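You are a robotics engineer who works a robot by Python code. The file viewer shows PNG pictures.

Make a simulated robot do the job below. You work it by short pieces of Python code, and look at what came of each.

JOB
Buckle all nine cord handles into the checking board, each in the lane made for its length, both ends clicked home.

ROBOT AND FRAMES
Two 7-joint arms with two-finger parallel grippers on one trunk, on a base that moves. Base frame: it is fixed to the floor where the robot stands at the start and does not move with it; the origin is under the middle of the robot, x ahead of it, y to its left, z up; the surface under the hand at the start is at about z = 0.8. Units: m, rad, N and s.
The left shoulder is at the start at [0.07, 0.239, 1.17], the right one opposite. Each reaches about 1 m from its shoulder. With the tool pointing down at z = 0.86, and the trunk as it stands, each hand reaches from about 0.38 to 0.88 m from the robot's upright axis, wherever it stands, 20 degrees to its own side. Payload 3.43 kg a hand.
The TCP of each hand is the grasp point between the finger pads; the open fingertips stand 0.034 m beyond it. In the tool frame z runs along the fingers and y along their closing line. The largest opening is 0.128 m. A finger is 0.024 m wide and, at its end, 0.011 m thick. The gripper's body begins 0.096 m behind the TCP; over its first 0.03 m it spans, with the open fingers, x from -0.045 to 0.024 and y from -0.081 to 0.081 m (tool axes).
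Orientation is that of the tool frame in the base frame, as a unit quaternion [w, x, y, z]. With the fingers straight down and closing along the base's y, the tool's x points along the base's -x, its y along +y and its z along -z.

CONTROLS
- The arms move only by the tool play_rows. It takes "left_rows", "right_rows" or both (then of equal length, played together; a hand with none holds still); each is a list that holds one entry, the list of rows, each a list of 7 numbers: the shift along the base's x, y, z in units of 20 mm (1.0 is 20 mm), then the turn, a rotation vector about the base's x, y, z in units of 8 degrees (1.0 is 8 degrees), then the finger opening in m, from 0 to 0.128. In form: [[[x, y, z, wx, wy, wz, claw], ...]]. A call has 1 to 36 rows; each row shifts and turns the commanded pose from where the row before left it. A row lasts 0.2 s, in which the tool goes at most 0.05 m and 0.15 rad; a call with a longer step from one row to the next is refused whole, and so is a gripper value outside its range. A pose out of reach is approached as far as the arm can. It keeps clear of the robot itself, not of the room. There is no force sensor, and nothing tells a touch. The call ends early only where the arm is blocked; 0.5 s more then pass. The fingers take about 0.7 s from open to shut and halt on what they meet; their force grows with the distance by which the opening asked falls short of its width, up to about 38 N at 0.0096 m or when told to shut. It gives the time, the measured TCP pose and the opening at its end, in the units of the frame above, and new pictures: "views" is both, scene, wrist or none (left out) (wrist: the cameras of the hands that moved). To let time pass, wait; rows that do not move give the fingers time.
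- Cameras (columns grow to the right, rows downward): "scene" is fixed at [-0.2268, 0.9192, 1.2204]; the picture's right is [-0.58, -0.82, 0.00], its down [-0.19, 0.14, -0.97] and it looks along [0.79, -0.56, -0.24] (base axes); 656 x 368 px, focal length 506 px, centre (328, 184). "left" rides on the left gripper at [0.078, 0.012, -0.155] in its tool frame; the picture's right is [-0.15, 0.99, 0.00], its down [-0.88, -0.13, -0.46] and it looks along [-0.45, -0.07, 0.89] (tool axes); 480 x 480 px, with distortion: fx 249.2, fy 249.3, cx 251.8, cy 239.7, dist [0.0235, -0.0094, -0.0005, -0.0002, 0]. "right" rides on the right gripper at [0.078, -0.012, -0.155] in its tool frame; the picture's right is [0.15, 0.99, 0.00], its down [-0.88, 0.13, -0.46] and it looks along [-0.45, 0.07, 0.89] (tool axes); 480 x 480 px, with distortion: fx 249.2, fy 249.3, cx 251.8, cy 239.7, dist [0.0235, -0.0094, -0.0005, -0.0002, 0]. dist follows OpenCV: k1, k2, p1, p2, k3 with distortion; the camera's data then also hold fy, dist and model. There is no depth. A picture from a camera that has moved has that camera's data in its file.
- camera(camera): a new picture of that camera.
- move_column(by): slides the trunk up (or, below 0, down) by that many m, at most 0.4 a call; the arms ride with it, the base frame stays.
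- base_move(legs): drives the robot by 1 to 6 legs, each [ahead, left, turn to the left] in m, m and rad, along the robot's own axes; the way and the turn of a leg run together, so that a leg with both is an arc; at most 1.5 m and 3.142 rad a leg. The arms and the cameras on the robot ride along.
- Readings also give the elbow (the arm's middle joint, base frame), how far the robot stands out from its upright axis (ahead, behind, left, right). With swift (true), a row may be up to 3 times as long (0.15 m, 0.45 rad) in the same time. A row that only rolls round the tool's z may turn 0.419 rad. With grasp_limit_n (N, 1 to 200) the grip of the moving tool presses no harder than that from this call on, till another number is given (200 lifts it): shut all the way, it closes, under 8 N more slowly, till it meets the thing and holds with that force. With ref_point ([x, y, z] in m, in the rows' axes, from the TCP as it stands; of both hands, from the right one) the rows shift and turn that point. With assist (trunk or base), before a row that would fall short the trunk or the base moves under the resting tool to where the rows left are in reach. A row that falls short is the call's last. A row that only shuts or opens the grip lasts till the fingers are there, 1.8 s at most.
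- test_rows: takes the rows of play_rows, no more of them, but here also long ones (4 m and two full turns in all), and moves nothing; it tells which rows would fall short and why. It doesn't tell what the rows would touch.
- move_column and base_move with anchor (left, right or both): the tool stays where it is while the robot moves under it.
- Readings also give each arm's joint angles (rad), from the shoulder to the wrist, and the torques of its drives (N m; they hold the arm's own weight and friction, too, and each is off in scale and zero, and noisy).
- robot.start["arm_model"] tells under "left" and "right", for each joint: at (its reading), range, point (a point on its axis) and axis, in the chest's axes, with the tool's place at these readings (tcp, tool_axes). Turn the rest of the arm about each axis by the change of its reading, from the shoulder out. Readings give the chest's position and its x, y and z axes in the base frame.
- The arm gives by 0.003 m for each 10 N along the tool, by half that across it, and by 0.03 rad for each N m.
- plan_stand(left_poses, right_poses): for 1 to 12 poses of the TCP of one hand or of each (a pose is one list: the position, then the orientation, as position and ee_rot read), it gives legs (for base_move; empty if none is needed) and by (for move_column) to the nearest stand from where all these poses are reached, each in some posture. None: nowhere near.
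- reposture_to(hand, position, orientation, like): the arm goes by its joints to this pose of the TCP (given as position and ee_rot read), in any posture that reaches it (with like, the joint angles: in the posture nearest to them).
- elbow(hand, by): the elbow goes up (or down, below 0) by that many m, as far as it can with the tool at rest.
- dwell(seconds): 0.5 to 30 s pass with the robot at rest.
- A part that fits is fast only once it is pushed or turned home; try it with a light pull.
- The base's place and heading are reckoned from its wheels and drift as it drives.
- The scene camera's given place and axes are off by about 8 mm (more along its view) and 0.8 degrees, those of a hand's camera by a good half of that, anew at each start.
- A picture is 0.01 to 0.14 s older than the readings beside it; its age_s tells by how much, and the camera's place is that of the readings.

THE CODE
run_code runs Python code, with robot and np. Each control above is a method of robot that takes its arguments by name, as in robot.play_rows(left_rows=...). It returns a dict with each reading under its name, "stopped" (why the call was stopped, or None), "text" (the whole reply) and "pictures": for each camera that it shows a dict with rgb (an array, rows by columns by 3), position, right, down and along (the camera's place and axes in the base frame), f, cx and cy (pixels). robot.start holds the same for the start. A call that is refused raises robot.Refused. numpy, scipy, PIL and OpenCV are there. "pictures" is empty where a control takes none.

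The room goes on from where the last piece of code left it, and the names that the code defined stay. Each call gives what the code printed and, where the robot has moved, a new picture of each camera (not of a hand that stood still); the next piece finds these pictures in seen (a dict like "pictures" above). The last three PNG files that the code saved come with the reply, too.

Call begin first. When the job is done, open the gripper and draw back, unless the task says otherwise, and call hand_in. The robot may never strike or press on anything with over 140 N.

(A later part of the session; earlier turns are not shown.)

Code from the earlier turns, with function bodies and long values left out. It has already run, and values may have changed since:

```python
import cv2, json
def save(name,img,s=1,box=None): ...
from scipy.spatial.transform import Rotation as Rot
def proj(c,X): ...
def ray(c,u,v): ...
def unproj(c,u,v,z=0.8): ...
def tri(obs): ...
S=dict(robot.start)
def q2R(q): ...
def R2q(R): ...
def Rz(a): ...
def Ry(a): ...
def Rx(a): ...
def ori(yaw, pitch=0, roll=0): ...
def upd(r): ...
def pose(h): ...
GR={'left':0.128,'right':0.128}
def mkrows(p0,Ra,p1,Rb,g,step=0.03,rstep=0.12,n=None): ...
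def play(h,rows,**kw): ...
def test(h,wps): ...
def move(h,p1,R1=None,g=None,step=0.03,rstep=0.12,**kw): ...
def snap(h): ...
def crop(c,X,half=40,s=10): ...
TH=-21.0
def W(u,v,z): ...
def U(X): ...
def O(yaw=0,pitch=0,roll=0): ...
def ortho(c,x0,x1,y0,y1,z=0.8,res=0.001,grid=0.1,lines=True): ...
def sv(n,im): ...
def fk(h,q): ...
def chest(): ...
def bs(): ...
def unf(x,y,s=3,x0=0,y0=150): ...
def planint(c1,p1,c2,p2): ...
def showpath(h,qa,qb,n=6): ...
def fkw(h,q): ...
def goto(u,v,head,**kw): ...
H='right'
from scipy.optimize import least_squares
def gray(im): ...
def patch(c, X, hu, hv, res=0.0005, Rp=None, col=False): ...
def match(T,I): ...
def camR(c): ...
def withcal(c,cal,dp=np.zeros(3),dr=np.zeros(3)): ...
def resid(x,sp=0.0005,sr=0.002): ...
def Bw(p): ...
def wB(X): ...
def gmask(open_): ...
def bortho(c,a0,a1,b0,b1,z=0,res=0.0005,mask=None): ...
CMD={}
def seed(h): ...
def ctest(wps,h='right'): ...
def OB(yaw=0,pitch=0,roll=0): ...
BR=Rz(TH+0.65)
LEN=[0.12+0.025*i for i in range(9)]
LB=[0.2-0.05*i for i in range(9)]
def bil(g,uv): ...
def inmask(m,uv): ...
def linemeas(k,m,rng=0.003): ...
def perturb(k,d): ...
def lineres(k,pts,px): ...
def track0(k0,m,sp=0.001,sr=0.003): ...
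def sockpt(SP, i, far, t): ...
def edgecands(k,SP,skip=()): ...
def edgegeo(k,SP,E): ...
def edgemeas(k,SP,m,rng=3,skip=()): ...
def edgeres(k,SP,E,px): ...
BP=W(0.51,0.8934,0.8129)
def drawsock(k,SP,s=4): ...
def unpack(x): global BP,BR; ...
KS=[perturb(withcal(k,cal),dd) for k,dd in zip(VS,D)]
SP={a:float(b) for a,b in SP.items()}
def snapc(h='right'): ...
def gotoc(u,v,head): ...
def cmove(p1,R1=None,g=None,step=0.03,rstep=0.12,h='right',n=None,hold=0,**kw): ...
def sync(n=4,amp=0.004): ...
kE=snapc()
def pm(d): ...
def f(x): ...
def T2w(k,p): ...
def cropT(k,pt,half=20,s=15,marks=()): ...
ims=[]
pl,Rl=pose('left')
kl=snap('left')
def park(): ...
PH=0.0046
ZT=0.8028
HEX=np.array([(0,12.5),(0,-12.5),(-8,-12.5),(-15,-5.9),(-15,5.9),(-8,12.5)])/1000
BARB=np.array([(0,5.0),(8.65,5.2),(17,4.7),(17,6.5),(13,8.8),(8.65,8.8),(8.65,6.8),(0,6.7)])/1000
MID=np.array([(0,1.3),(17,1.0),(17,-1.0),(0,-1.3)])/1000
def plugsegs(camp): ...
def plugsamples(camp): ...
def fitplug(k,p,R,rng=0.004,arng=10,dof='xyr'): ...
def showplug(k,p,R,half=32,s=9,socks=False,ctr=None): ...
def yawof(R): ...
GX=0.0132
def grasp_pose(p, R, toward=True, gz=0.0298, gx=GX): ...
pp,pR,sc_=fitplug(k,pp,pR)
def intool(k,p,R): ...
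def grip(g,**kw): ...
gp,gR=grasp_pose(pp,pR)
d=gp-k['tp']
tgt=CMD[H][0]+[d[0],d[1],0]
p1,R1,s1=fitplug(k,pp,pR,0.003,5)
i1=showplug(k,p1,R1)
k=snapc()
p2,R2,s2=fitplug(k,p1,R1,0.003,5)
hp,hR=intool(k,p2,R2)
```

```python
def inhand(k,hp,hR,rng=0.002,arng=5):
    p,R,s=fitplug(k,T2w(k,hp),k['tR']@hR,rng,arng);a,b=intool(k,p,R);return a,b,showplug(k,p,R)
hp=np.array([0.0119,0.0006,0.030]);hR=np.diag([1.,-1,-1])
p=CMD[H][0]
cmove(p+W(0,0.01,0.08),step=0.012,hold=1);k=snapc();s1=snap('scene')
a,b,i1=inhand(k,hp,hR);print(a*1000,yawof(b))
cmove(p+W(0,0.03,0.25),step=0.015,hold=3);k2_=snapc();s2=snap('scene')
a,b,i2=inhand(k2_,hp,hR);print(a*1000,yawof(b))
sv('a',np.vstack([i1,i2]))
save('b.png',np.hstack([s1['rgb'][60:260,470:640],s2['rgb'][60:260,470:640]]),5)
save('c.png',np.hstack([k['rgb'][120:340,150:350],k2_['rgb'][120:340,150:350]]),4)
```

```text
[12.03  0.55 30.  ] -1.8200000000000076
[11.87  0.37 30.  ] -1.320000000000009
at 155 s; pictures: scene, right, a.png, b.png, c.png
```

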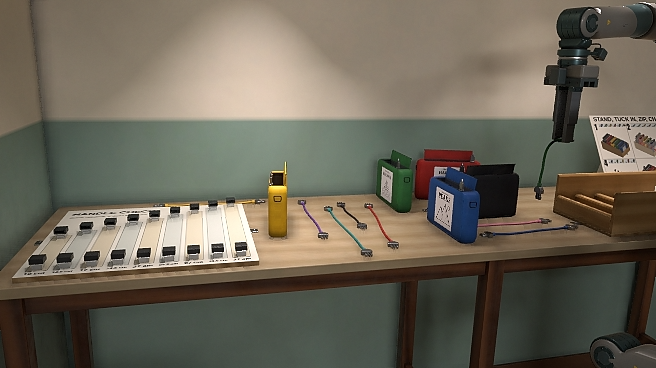

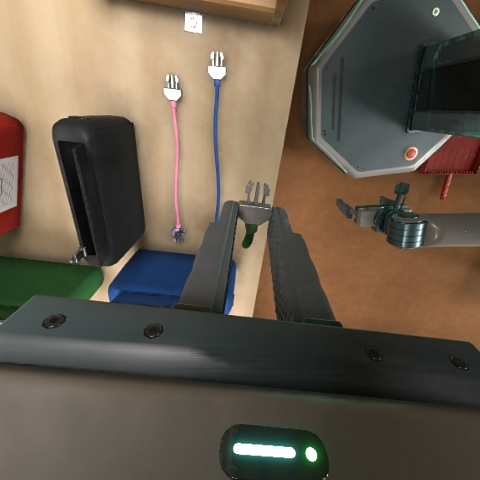

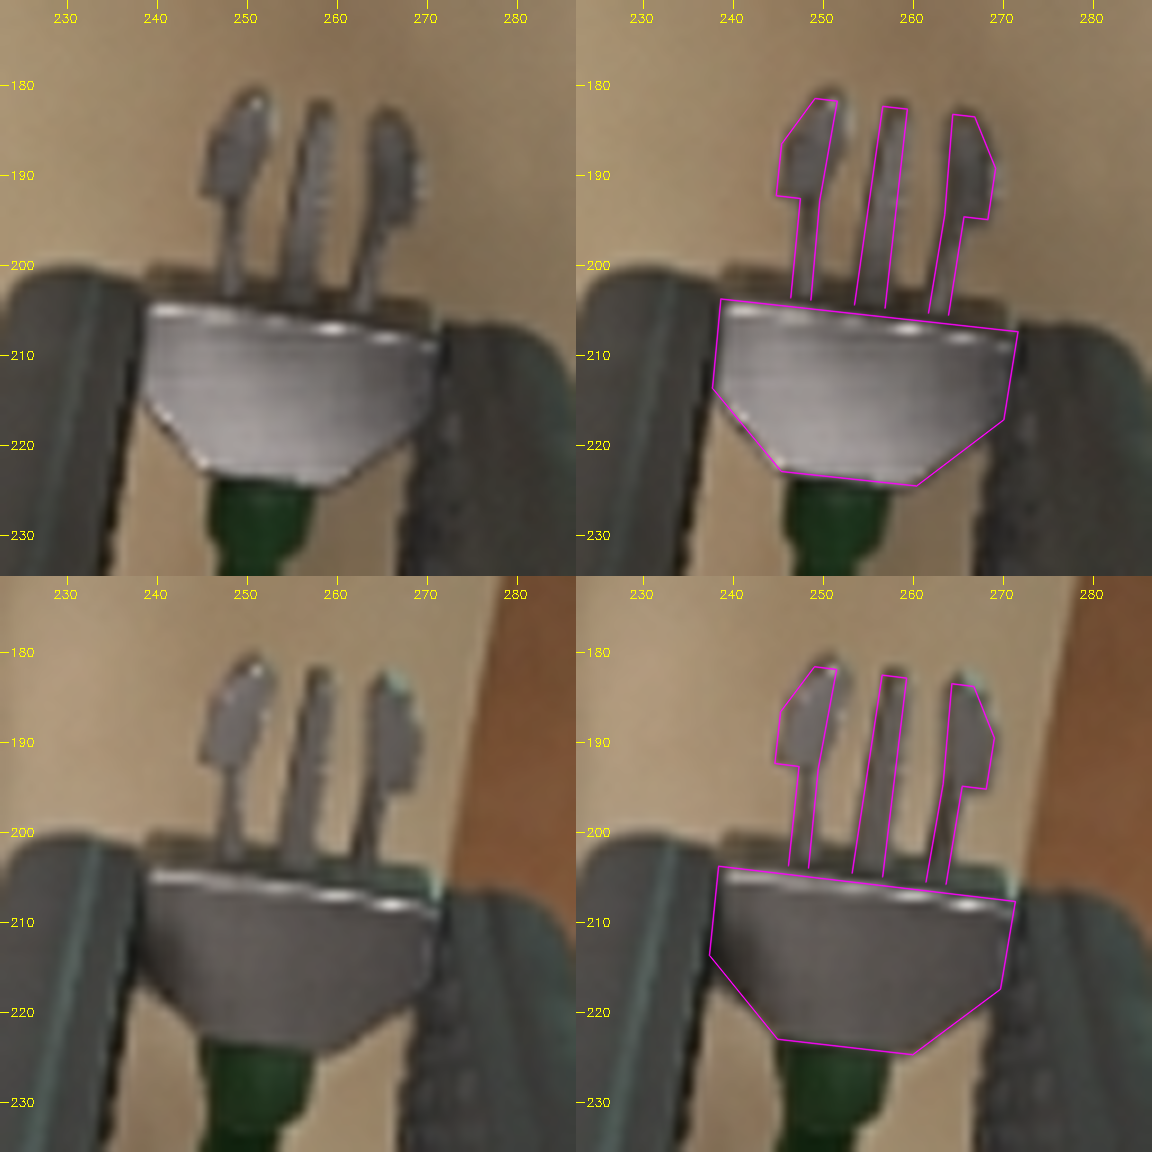

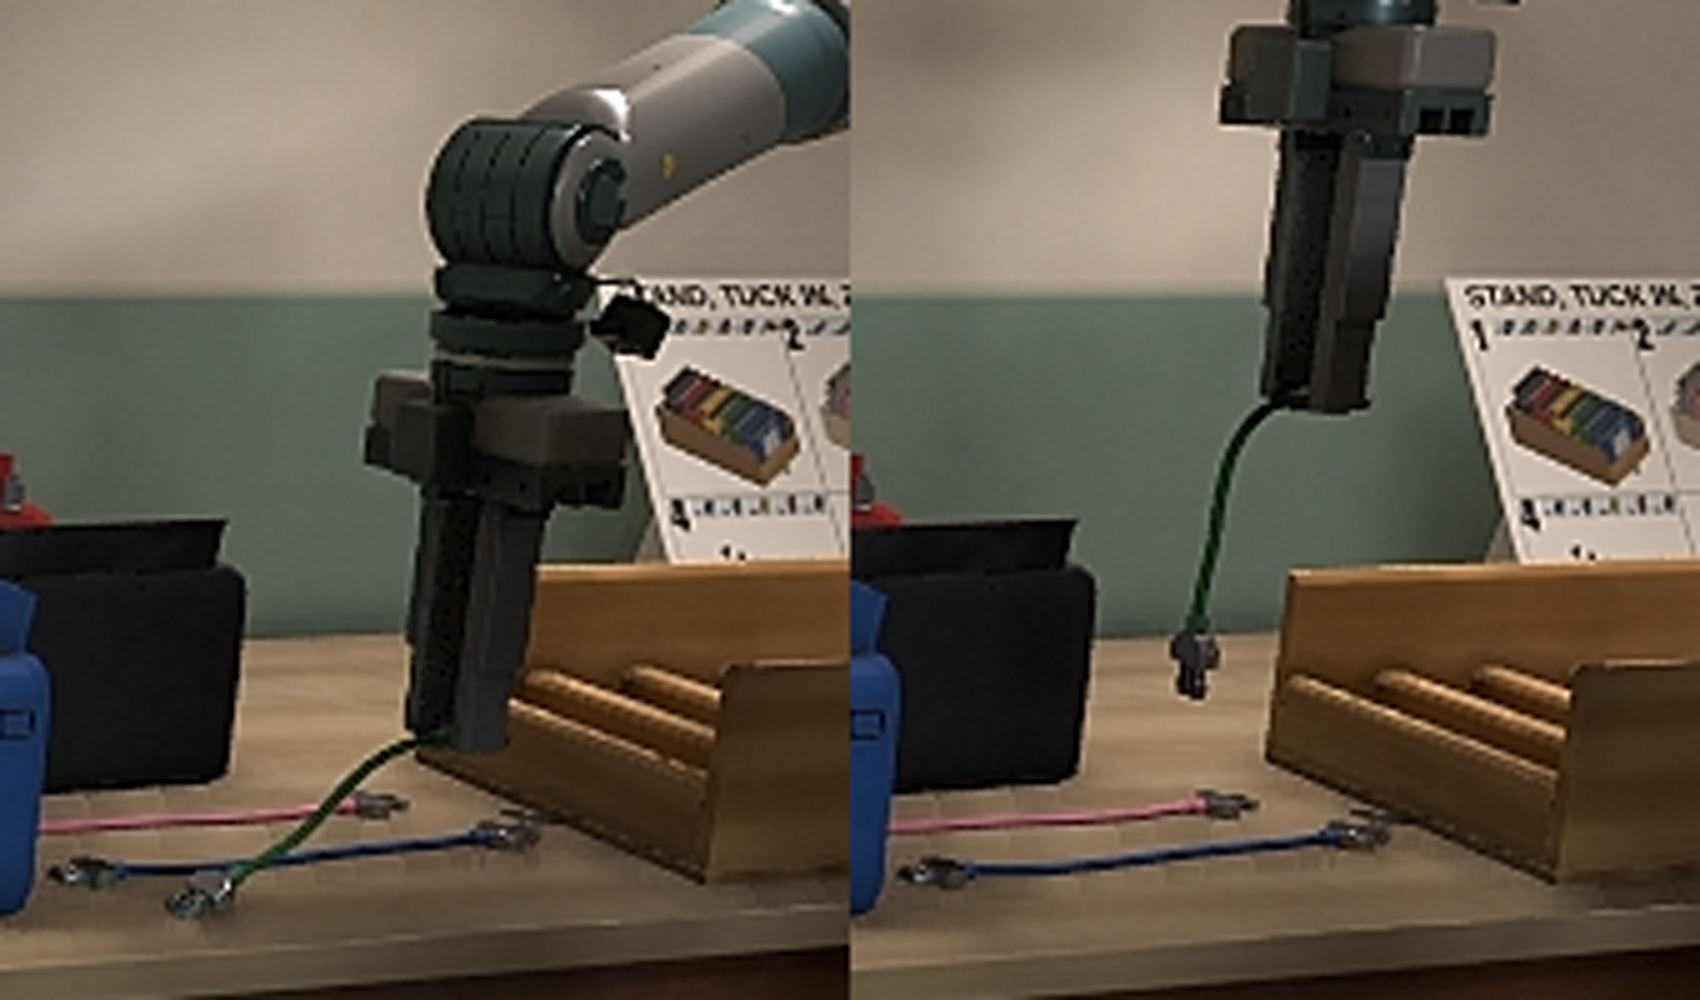

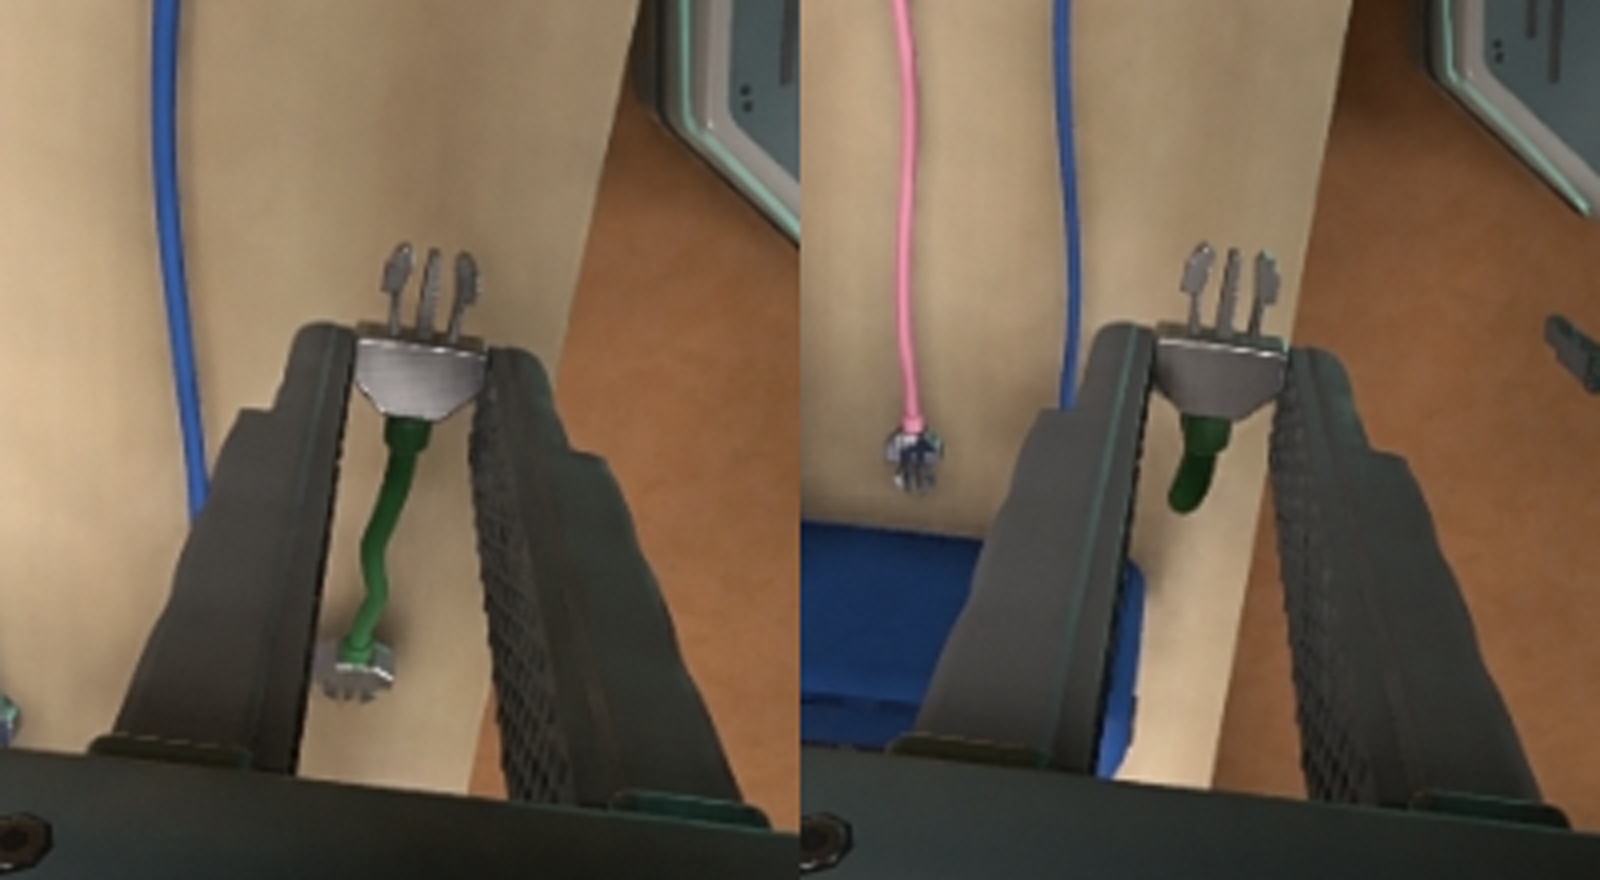

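```python
def gmask(o):
    m=np.ones((480,480),np.uint8)
    cv2.fillPoly(m,[np.array([[0,283],[40,290],[480,332],[480,480],[0,480]])],0)
    k=dict(KS[0])
    for sg in(-1,1):
        for (t0,z0,z1) in((0.013,0.036,-0.005),(0.021,0.0,-0.10)):
            pts=[(x,sg*(o/2+y),z) for x in(-0.0135,0.0135) for y in(-0.001,t0) for z in(z0,z1)]
            cv2.fillConvexPoly(m,cv2.convexHull(proj(k,T2w(k,pts)).astype(np.int32)),0)
    if o<0.03: cv2.fillPoly(m,[np.array([[238,175],[276,178],[272,275],[232,270]])],0)
    return cv2.erode(m,np.ones((5,5),np.uint8))
DONE=set()
def track(k0,sp=0.002,sr=0.004,wide=False):
    m=gmask(k0['open']);d=np.zeros(6)
    for rng,er in(((0.005,4),) if wide else ())+((0.0035,3),(0.002,2)):
        kk=perturb(k0,d);pts,px=linemeas(kk,m,rng);E,ex=edgemeas(kk,SP,m,er,DONE)
        def f(d):
            kk=perturb(k0,d);return np.r_[lineres(kk,pts,px)/0.25,edgeres(kk,SP,E,ex)/0.3,d[:3]/sp,d[3:]/sr]
        s=least_squares(f,d,loss='cauchy',x_scale=1e-3);d=s.x
    kk=perturb(k0,d);C=np.linalg.inv(s.jac.T@s.jac)
    kk['info']='d %s r %s n %d/%d med %.2f/%.2f sd %s'%(np.round(BR.T@d[:3]*1e3,1),np.round(BR.T@d[3:]*1e3,1),len(pts),len(E),np.median(np.abs(s.fun[:len(pts)]))*.25,np.median(np.abs(s.fun[len(pts):-6]))*.3 if len(E) else -1,np.round(np.sqrt(np.diag(BR.T@C[:3,:3]@BR))*1e3,2))
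    kk['d']=d
    return kk
def coarse(k,rng=0.045):
    global BP,BR
    m=gmask(k['open']);g=cv2.GaussianBlur(gray(k['rgb']),(0,0),1.0)
    ins=np.array([sockpt(SP,i,f,[s,y,1]) for i in range(9) for f in(0,1) for s in(.15,.5,.85) for y in(-.7,0,.7)])
    outs=np.array([sockpt(SP,i,f,[s,y,1]) for i in range(9) for f in(0,1) for s,y in((.5,-1.8),(.5,1.8),(1.35,0),(1.35,.7),(1.35,-.7))])
    r=np.arange(-rng,rng,0.0015);best=(1e9,)
    T=np.array([(a,b,0) for a in r for b in r])
    for yw in np.arange(-3,3.1,0.5):
        v=[]
        for Q in(ins,outs):
            uv=proj(k,Bw((Q@Rz(yw).T)[None]+T[:,None]));ok=inmask(m,uv);v.append((bil(g,uv)*ok).sum(1)/(ok.sum(1)+1e-6))
        sc=v[0]-v[1];j=sc.argmin()
        if sc[j]<best[0]:best=(sc[j],T[j],yw)
    print('coarse',best);BP=Bw(best[1]);BR=BR@Rz(best[2])
def adopt(ks):
    # move the board frame so that the commanded poses agree with the tracked ones
    global BP,BR
    dy=np.mean([Rot.from_matrix(k['cmd'][1]@k['tR'].T).as_rotvec()[2] for k in ks])
    pb=[wB(k['tp']) for k in ks];BR=Rz(np.degrees(dy))@BR
    BP=np.mean([k['cmd'][0]-BR@p for k,p in zip(ks,pb)],0);print('board',U(BP),yawof(BR)-TH)
def snapb(**kw):
    k=snapc()
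    # start from the commanded pose
    k=perturb(k,np.r_[CMD[H][0]-k['tp'],Rot.from_matrix(CMD[H][1]@k['tR'].T).as_rotvec()])
    return track(k,**kw)
cmove(W(0.49,-0.02,1.22),O(45),step=0.02);cmove(W(0.52,0.0,1.22),O(0),step=0.02)
gotoc(0.10,0.66,20);print(U(CMD[H][0]))
cmove(W(0.60,0.90,1.10),O(0),step=0.02,hold=2);sync();bs()
k=snapc();coarse(k);k=snapb(wide=True);print(k['info']);adopt([k]);k=snapb();print(k['info'])
sv('a',drawsock(k,SP,3)[:1000])
```

```text
base u,v,head [0.1093 0.6824] 19.854084409738352 out [0.592, 0.299, 0.326, 0.301] elbows [-0.1365  0.8837  0.8093] [0.5499 0.6313 1.4392]
[0.5822 0.967  1.22  ]
sync [ 0.4992 -0.4331 -0.1759 -4.65    0.2998  3.7399] tcp-cam [-0.2072  0.1629  0.4019 -0.5293  1.2222  1.8527]
base u,v,head [0.1093 0.6824] 19.73949285071219 out [0.584, 0.299, 0.327, 0.337] elbows [-0.1367  0.879   0.8091] [0.5958 0.5703 1.411 ]
coarse (np.float64(-100.36439418717785), array([-0.009,  0.018,  0.   ]), np.float64(1.0))
numpy/_core/fromnumeric.py:3860: RuntimeWarning: Mean of empty slice.
  return _methods._mean(a, axis=axis, dtype=dtype,
numpy/_core/_methods.py:144: RuntimeWarning: invalid value encountered in scalar divide
  ret = ret.dtype.type(ret / rcount)
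d [0. 0. 0.] r [0. 0. 0.] n 0/0 med nan/-1.00 sd [2. 2. 2.]
board [0.5018 0.9113 0.813 ] 1.649665963746294
d [0. 0. 0.] r [0. 0. 0.] n 0/0 med nan/-1.00 sd [2. 2. 2.]
at 172 s; pictures: scene, right, left, a.png
```

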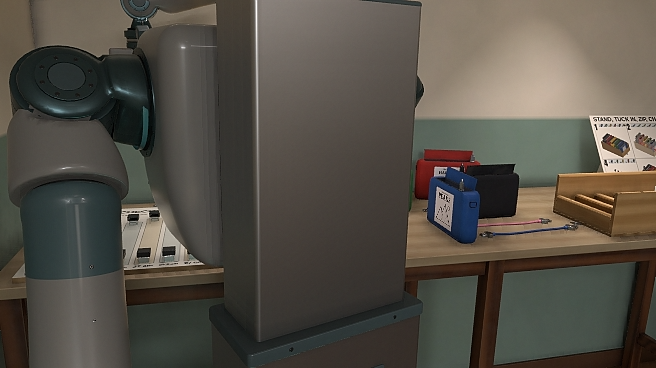

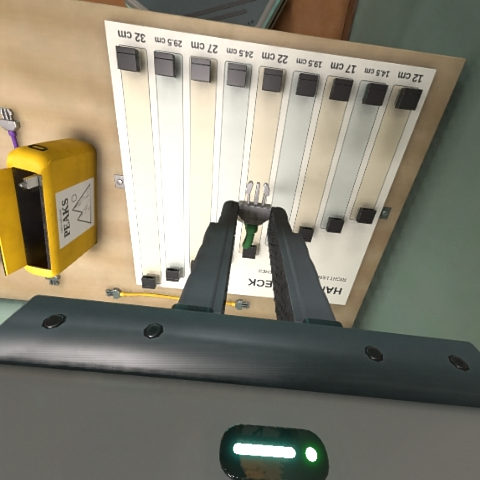

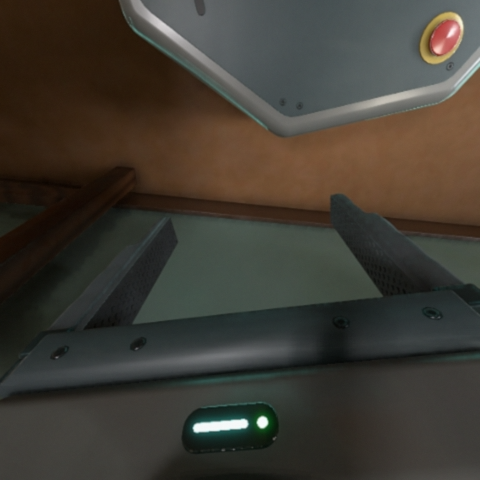

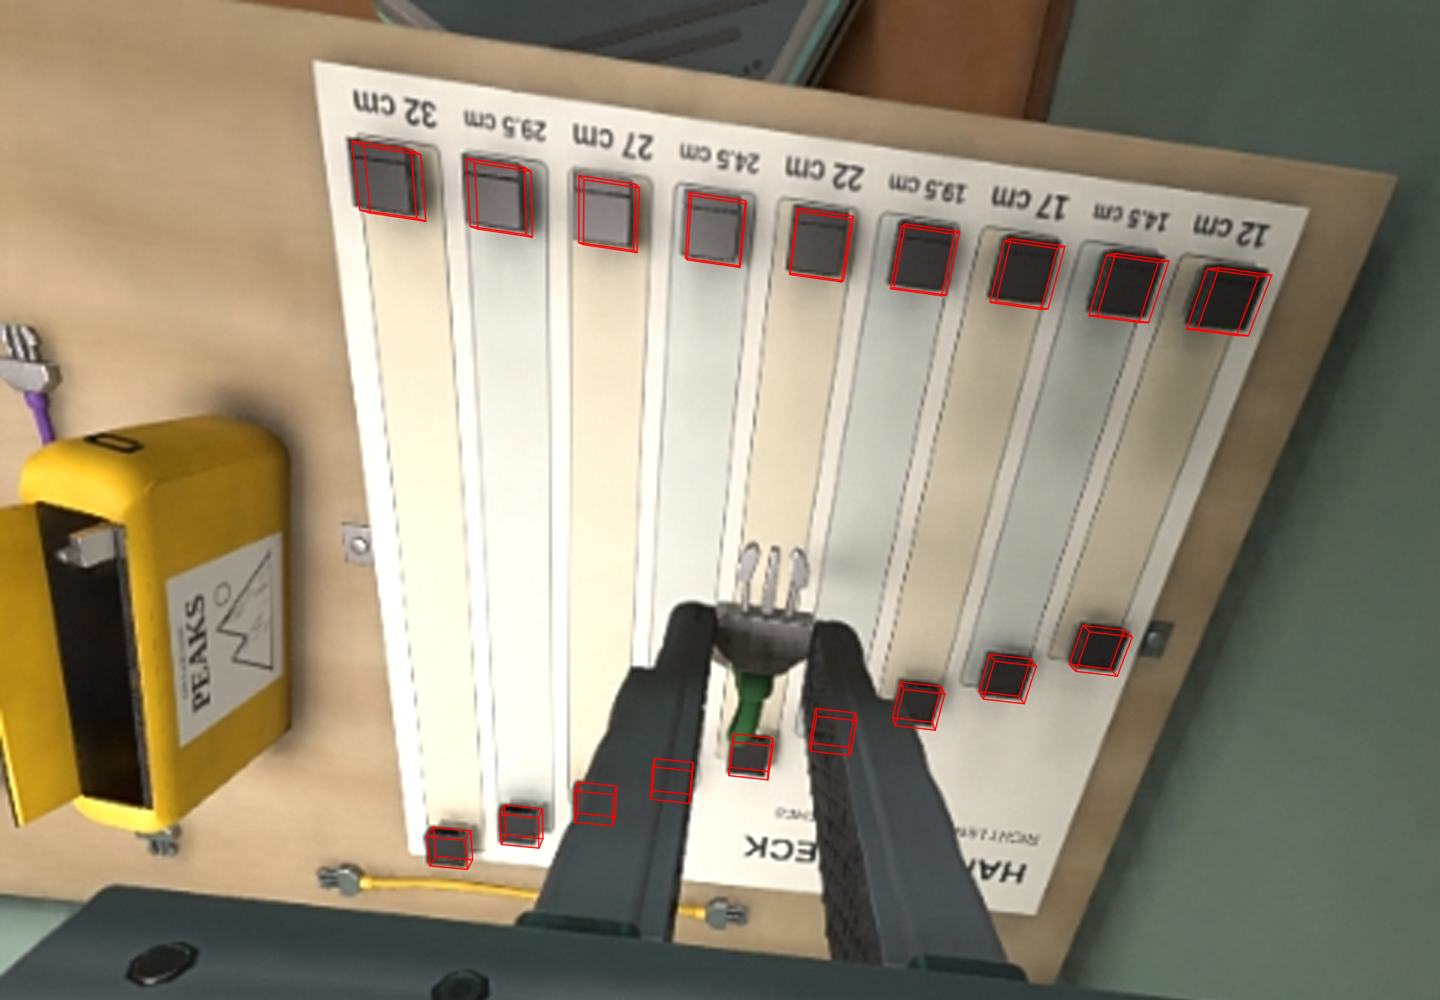

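```python
cmove(W(0.60,0.92,1.02),O(0),step=0.02,hold=2)
k=snapb(wide=True);print(k['info']);adopt([k]);k=snapb();print(k['info']);adopt([k])
wp=[(Bw([0.12,0.08,0.32]),OB(60,20)),(Bw([0.12,0.10,0.22]),OB(60,60))]
print(ctest(wp))
cmove(*wp[0],step=0.02,hold=2);w1=snapc();cmove(*wp[1],step=0.02,hold=2);w2=snapc()
cmove(Bw([0.10,0.05,0.21]),OB(0),step=0.02)
save('a.png',np.hstack([w1['rgb'][:340],w2['rgb'][:340]]),2)
k=KS[0]
def pxT(u,v,z): # point of the tool frame at height z seen at pixel
    d=k['tR'].T@ray(k,u,v);c=k['tR'].T@(k['position']-k['tp']);return c+d*(z-c[2])/d[2]
print('rail corner',pxT(35,296,-0.096))
```

```text
d [ 1.7  3.6 -0.8] r [ 1.7 -1.6  2.5] n 350/108 med 0.08/0.25 sd [0.23 0.17 0.07]
board [0.5002 0.9079 0.8138] 1.5047472427002475
d [ 0.1  0.  -0. ] r [ 1.8 -1.6 -0. ] n 350/109 med 0.08/0.25 sd [0.23 0.16 0.07]
board [0.5001 0.9079 0.8138] 1.5053123268913708
every row is in reach
rail corner [ 0.0189 -0.0656 -0.096 ]
at 184 s; pictures: scene, right, a.png
```

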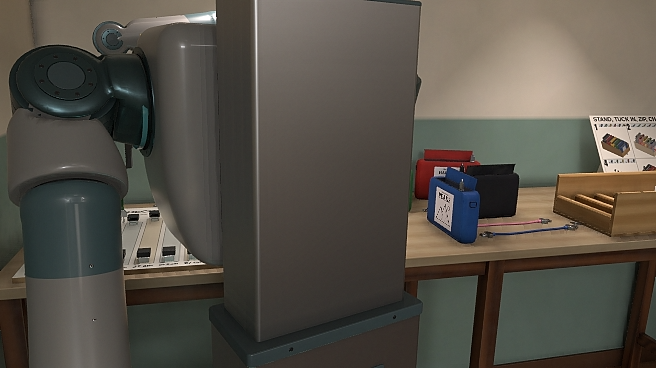

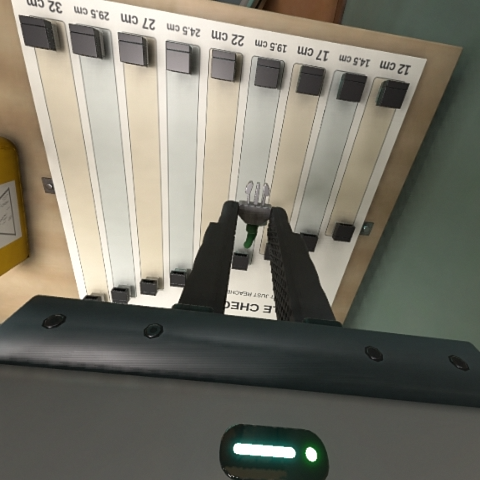

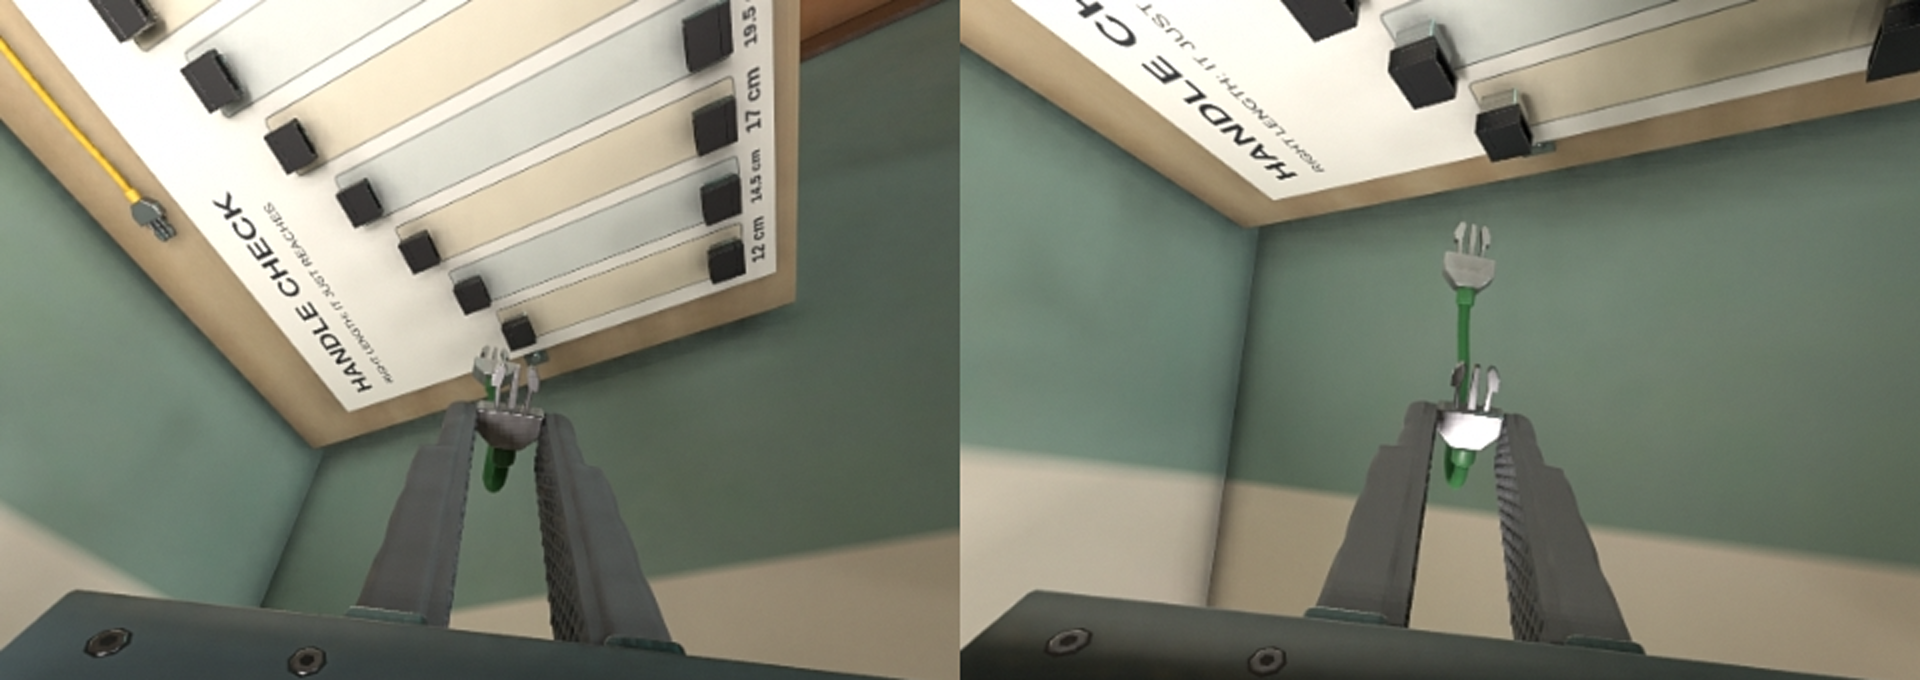

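```python
def edgev(k,u,v0):
    g=k['rgb'][v0-14:v0+15,u-4:u+5,0].astype(float).mean(1);lo,hi=g[:4].mean(),g[-4:].mean()
    return v0-14+np.interp((lo+hi)/2,np.maximum.accumulate(g),np.arange(29))
w1t=track(w1,0.001,0.002);w2t=track(w2,0.001,0.002);print(w1t['info'],w2t['info'])
for b in(0.28,0.29,0.30,0.31):
    o=[]
    for k,ps in((w1t,[(340,289),(400,277),(460,266)]),(w2t,[(160,243),(340,266),(460,281)])):
        for u,v in ps:
            d=ray(k,u,edgev(k,u,v))@BR;c=wB(k['position']);X=c+d*(b-c[1])/d[1];o.append((round(X[0],3),round(X[2],4)))
    print(b,np.array(o).T)
print('table edge',wB(unproj(w1t,397.5,150.5,0.8035)),wB(unproj(w1t,157,223,0.8035)))
# back wall
for a in(0.48,0.49,0.50,0.51):
    o=[]
    for k,ps in((w1t,[(8,256),(50,283)]),(w2t,[(20,224),(100,234)])):
        for u,v in ps:
            d=ray(k,u,edgev(k,u,v))@BR;c=wB(k['position']);X=c+d*(a-c[0])/d[0];o.append(round(X[2],4))
    print(a,np.array(o))
```

```text
d [0. 0. 0.] r [0. 0. 0.] n 0/0 med nan/-1.00 sd [1. 1. 1.] d [ 0.4 -0.9  0.4] r [ 1.7  0.7 -2.6] n 48/43 med 0.05/0.08 sd [0.64 0.39 0.29]
0.28 [[ 0.077   0.004  -0.059   0.392   0.081  -0.037 ]
 [ 0.2511  0.2511  0.2505  0.2392  0.2386  0.2386]]
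0.29 [[ 0.077   0.002  -0.063   0.402   0.082  -0.039 ]
 [ 0.2452  0.2452  0.2445  0.2395  0.2389  0.2388]]
0.3 [[ 0.077   0.     -0.067   0.412   0.083  -0.042 ]
 [ 0.2392  0.2393  0.2386  0.2397  0.2391  0.239 ]]
0.31 [[ 0.077  -0.002  -0.071   0.423   0.085  -0.044 ]
 [ 0.2333  0.2333  0.2326  0.24    0.2393  0.2392]]
table edge [-0.074   0.2762 -0.0103] [ 0.4767  0.2752 -0.0103]
0.48 [0.2423 0.2374 0.2379 0.2378]
0.49 [0.2376 0.2326 0.2381 0.238 ]
0.5 [0.2329 0.2278 0.2382 0.2381]
0.51 [0.2282 0.2229 0.2384 0.2383]
at 184 s; pictures: none, as the robot has not moved
```

```python
ims=[]
for a,b,h in((0.11,0.135,0.165),(0.11,0.135,0.138),(0.075,0.155,0.118),(0.05,0.175,0.085),(0.038,0.195,0.05)):
    cmove(Bw([a,b,h+0.03]),OB(0),step=0.01,hold=2);k=snapb();print(k['info']);ims.append(k['rgb'][60:340,110:400])
bs();print(S['right_joint angles'])
save('a.png',np.hstack(ims[1:]),1.7)
```

```text
d [-1.4  0.1 -2. ] r [ 1.  -2.8 -3.6] n 300/83 med 0.09/0.26 sd [0.31 0.19 0.16]
d [-1.1 -1.3 -0.9] r [ 1.6 -2.2 -3.8] n 363/79 med 0.08/0.14 sd [0.18 0.11 0.12]
d [-1.7 -0.8 -1.4] r [ 1.6 -3.  -4. ] n 303/52 med 0.08/0.17 sd [0.19 0.1  0.16]
d [-1.4 -1.6 -1. ] r [ 1.3 -4.1 -3.8] n 262/42 med 0.07/0.20 sd [0.15 0.08 0.18]
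d [-0.2 -1.  -0.4] r [ 2.7 -3.5 -3.5] n 184/22 med 0.07/0.05 sd [0.12 0.07 0.19]
base u,v,head [0.1093 0.6824] 19.73949285071219 out [0.589, 0.299, 0.327, 0.314] elbows [-0.137   0.8822  0.8103] [0.568  0.7705 1.2008]
[1.679, -0.342, -1.841, 1.133, -1.351, 1.337, -1.389]
at 195 s; pictures: scene, right, a.png
```

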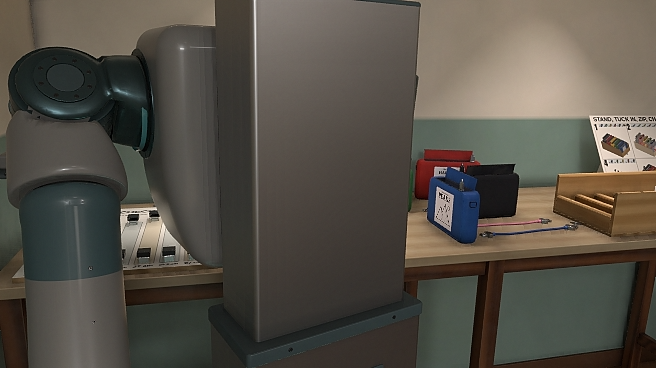

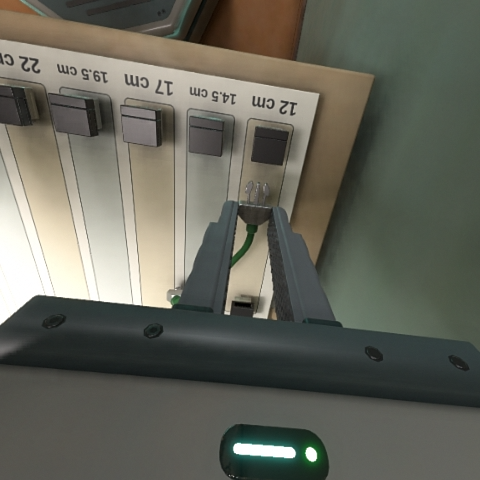

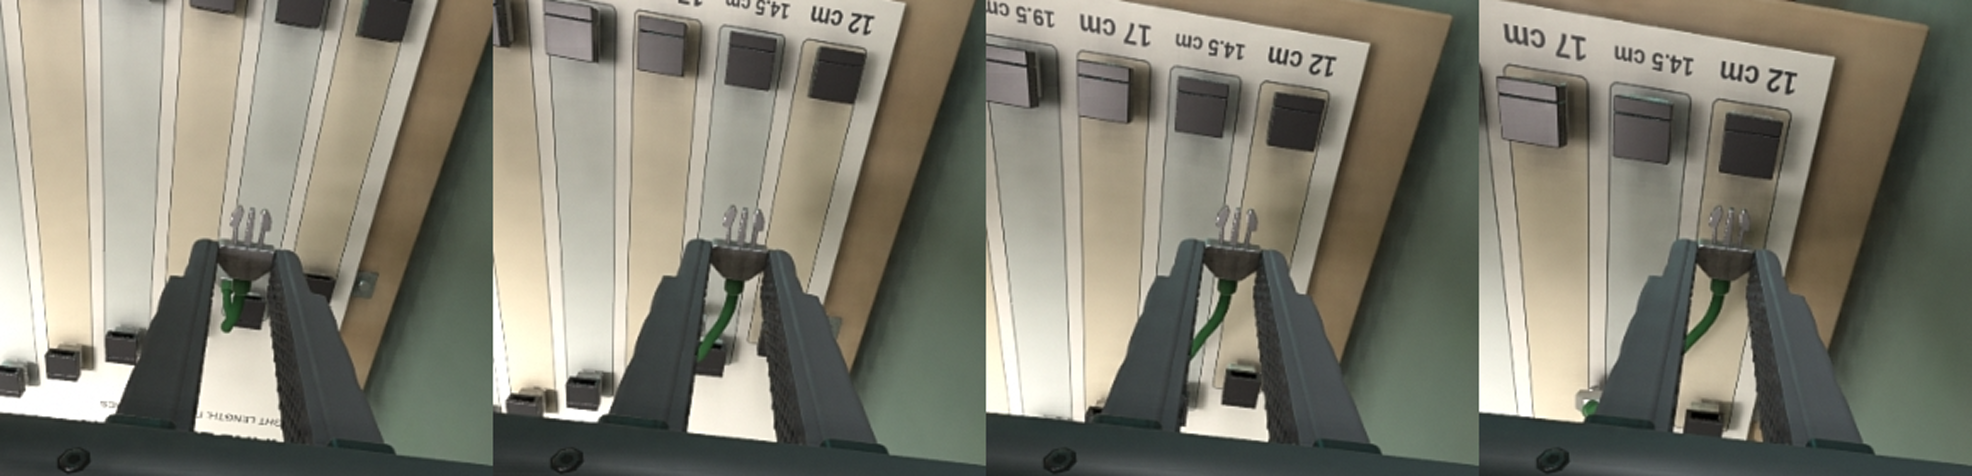

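```python
sv('a',crop(k,unproj(k,200,270,0.82),60,9))
for z in(0,0.02,0.035):print(z,wB(unproj(k,172,289,BP[2]+z)),wB(unproj(k,176,299,BP[2]+z)))
```

```text
0 [0.1617 0.1169 0.    ] [0.1764 0.1216 0.    ]
0.02 [0.1444 0.1226 0.02  ] [0.1578 0.1269 0.02  ]
0.035 [0.1315 0.1269 0.035 ] [0.1439 0.1309 0.035 ]
at 195 s; pictures: a.png
```

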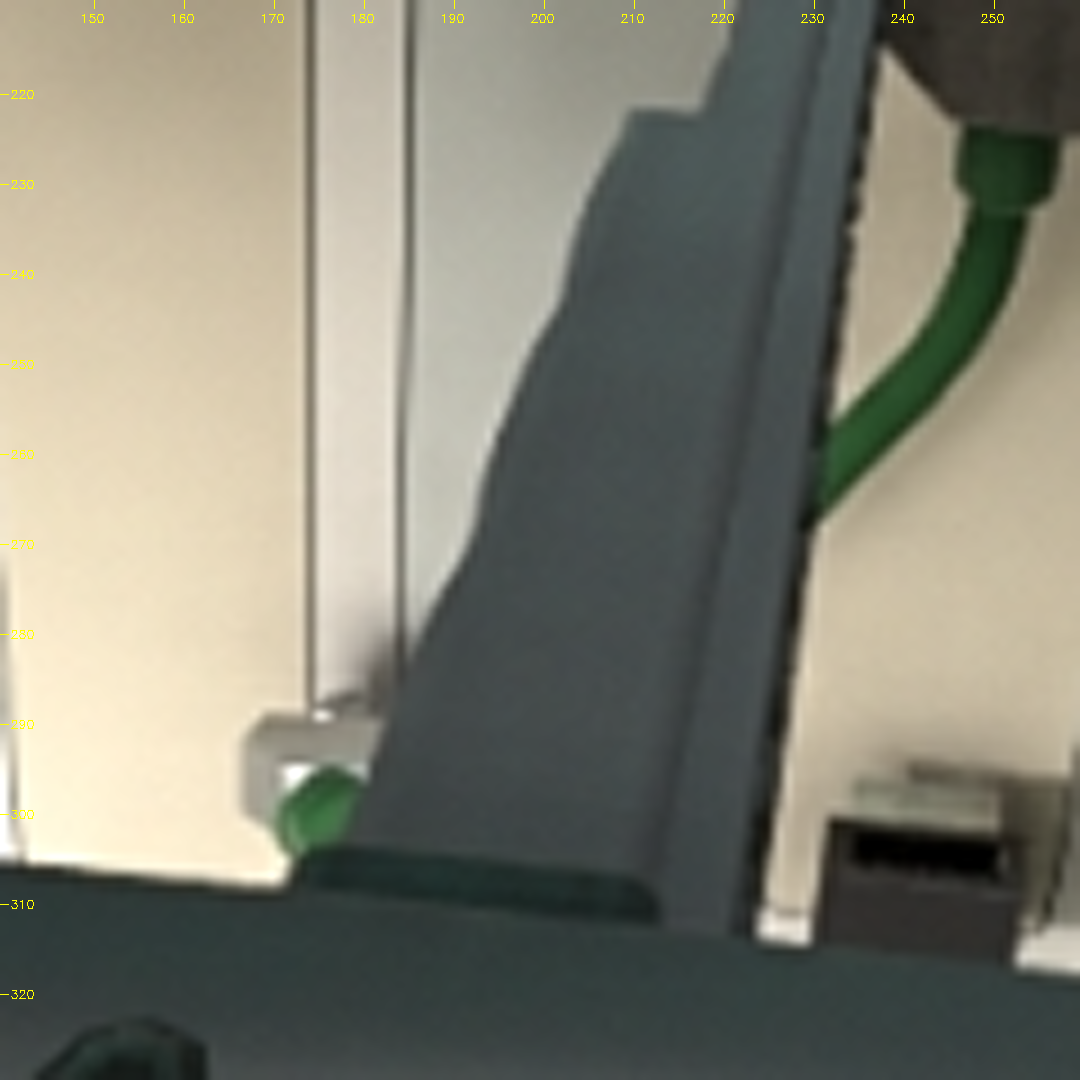

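```python
ims=[]
for a,b,h in((0.015,0.195,0.042),(0.0,0.195,0.036),(0.034,0.199,0.036)):
    cmove(Bw([a,b,h+0.03]),OB(0),step=0.008,hold=2);k=snapb();print(k['info']);ims.append(k['rgb'][140:340,130:330])
save('a.png',np.hstack(ims),3)
```

```text
d [-2.3 -1.4 -1.3] r [ 2.8 -2.9 -3.3] n 144/10 med 0.06/0.07 sd [0.2  0.08 0.27]
d [-1.3 -0.6 -0.9] r [ 2.6 -2.9 -3.7] n 122/12 med 0.06/0.12 sd [0.22 0.1  0.29]
d [-0.6 -1.9 -0.4] r [ 2.5 -2.6 -3.1] n 159/12 med 0.07/0.15 sd [0.15 0.07 0.22]
at 199 s; pictures: scene, right, a.png
```

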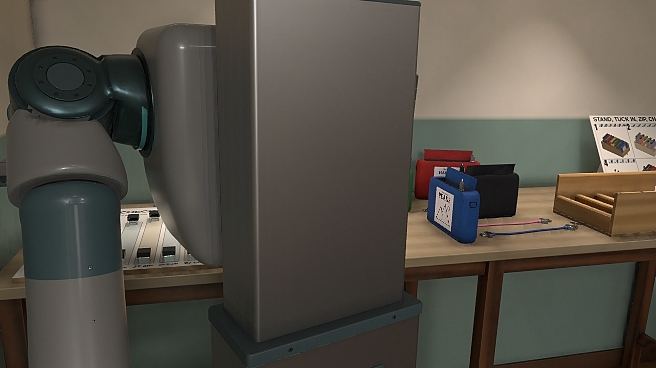

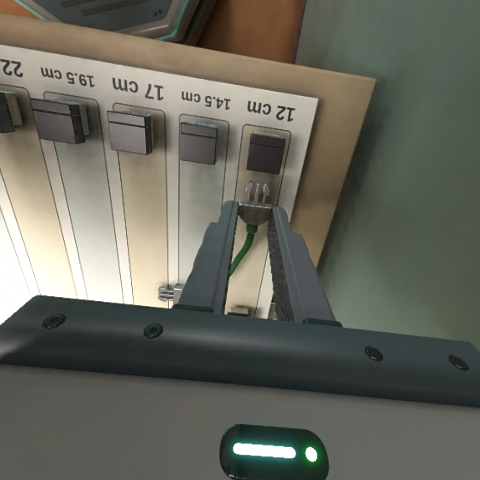

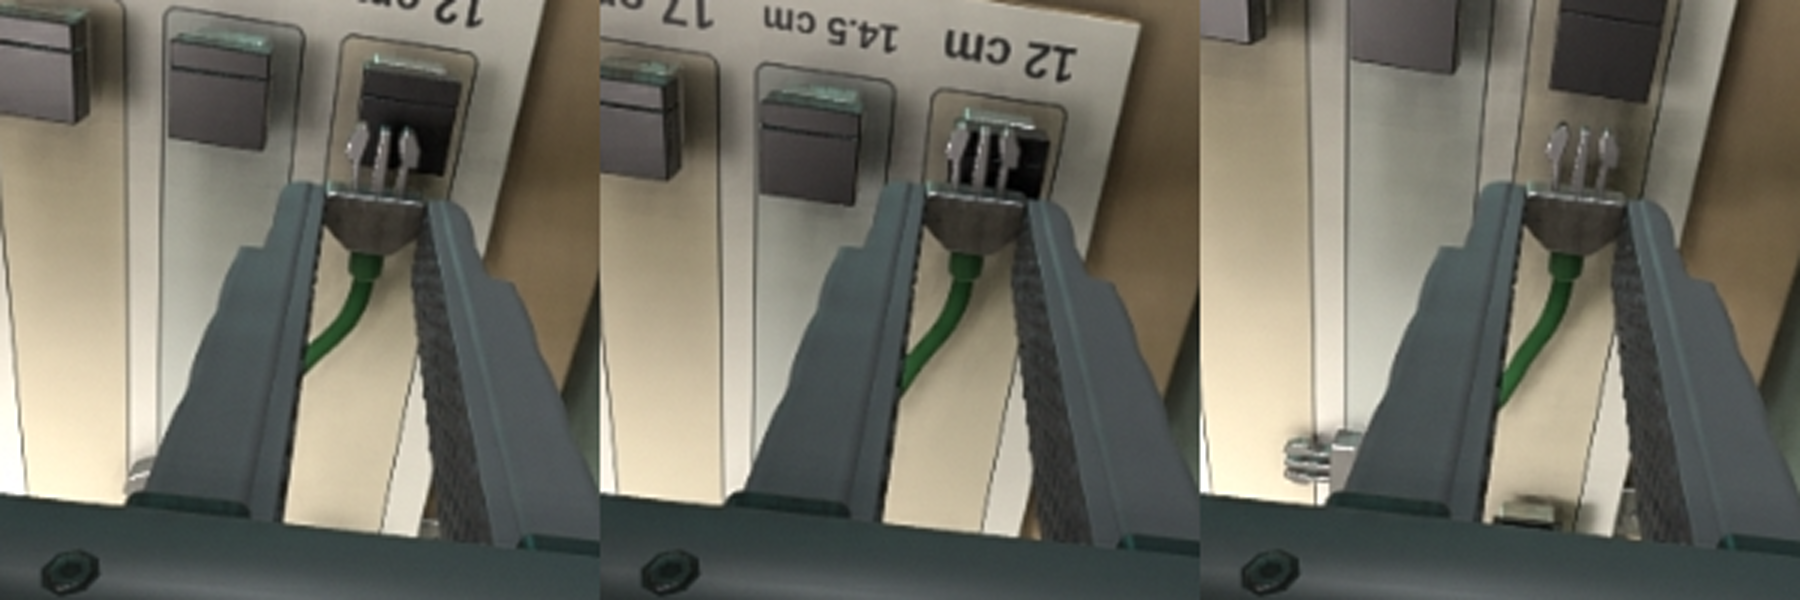

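```python
ZS=(SP['z0']+SP['z1'])/2
def mouth(i,far): return np.array([SP['af']+LEN[i] if far else 0.0,LB[i]+SP['b'],ZS])
def plugerr(k,i,far):
    # returns the gap shoulder-mouth, and the tip's side and height error, yaw, pitch, roll (deg)
    p=wB(T2w(k,hp));R=BR.T@k['tR']@hR;sg=1 if far else -1;m=mouth(i,far)
    Rr=Rz(0 if far else 180).T@R
    return (m[0]-p[0])*sg,p,Rot.from_matrix(R@Rz(0 if far else 180).T).as_rotvec(),p+R@[0.017,0,0]
def report(k,i,far):
    gap,p,rv,tip=plugerr(k,i,far);m=mouth(i,far)
    print('gap %.2f tip db %.2f dz %.2f  rot %s | %s'%(gap*1e3,(tip[1]-m[1])*1e3,(tip[2]-m[2])*1e3,np.round(np.degrees(rv),2),k['info']))
    return gap,tip[1]-m[1],tip[2]-m[2],rv
def servo(i,far,gap0,tol=0.0002,n=6,dz=0.0,db=0.0,k=None):
    sg=1 if far else -1
    for it in range(n):
        if k is None:k=snapb()
        gap,eb,ez,rv=report(k,i,far);eb-=db;ez-=dz
        if abs(eb)<tol*1.5 and abs(ez)<tol and abs(gap-gap0)<0.001 and np.linalg.norm(rv)<0.006:break
        if it==n-1:break
        dR=Rot.from_rotvec(-BR@rv).as_matrix() if np.linalg.norm(rv)>0.003 else np.eye(3)
        tipT=hp+hR@[0.017,0,0];R1=dR@CMD[H][1]
        p1=CMD[H][0]+CMD[H][1]@tipT-R1@tipT+BR@[(gap-gap0)*sg,-eb,-ez]*(1 if it<2 else 0.8)
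        cmove(p1,R1,step=0.006,hold=2);k=None
    return k
hp=np.array([0.0119,0.00055,0.030]);hR=np.diag([1.,-1,-1])
k=servo(0,0,0.020)
a,b,i1=inhand(k,hp,hR);print(a*1000,yawof(b))
sv('a',showplug(k,T2w(k,hp),k['tR']@hR,45,9,(0,0),Bw(mouth(0,0))))
```

```text
gap 21.59 tip db -2.39 dz 17.54  rot [ 0.14 -0.16 -0.18] | d [-0.6 -1.9 -0.4] r [ 2.5 -2.8 -3.1] n 159/13 med 0.08/0.12 sd [0.13 0.07 0.22]
gap 20.03 tip db 0.66 dz -0.04  rot [ 0.11  0.46 -0.22] | d [-0.3 -1.4 -0.7] r [ 4.4  5.2 -6.9] n 126/12 med 0.07/0.25 sd [0.19 0.06 0.25]
gap 20.28 tip db -0.40 dz 0.51  rot [-0.04 -0.1   0.22] | d [-0.1 -1.7 -0.1] r [ 3.8  3.4 -3.1] n 132/11 med 0.07/0.30 sd [0.17 0.06 0.21]
gap 19.61 tip db 0.21 dz -0.75  rot [-0.17 -0.06 -0.21] | d [-0.6 -1.4 -1. ] r [ 0.8  2.4 -6.8] n 128/13 med 0.08/0.28 sd [0.19 0.06 0.22]
gap 20.20 tip db 0.30 dz -0.14  rot [ 0.09 -0.1   0.16] | d [-0.3 -1.2 -0.9] r [ 2.4  0.7 -4. ] n 128/14 med 0.07/0.32 sd [0.15 0.06 0.22]
[11.35  0.24 30.  ] -0.3600000000000121
at 203 s; pictures: scene, right, a.png
```

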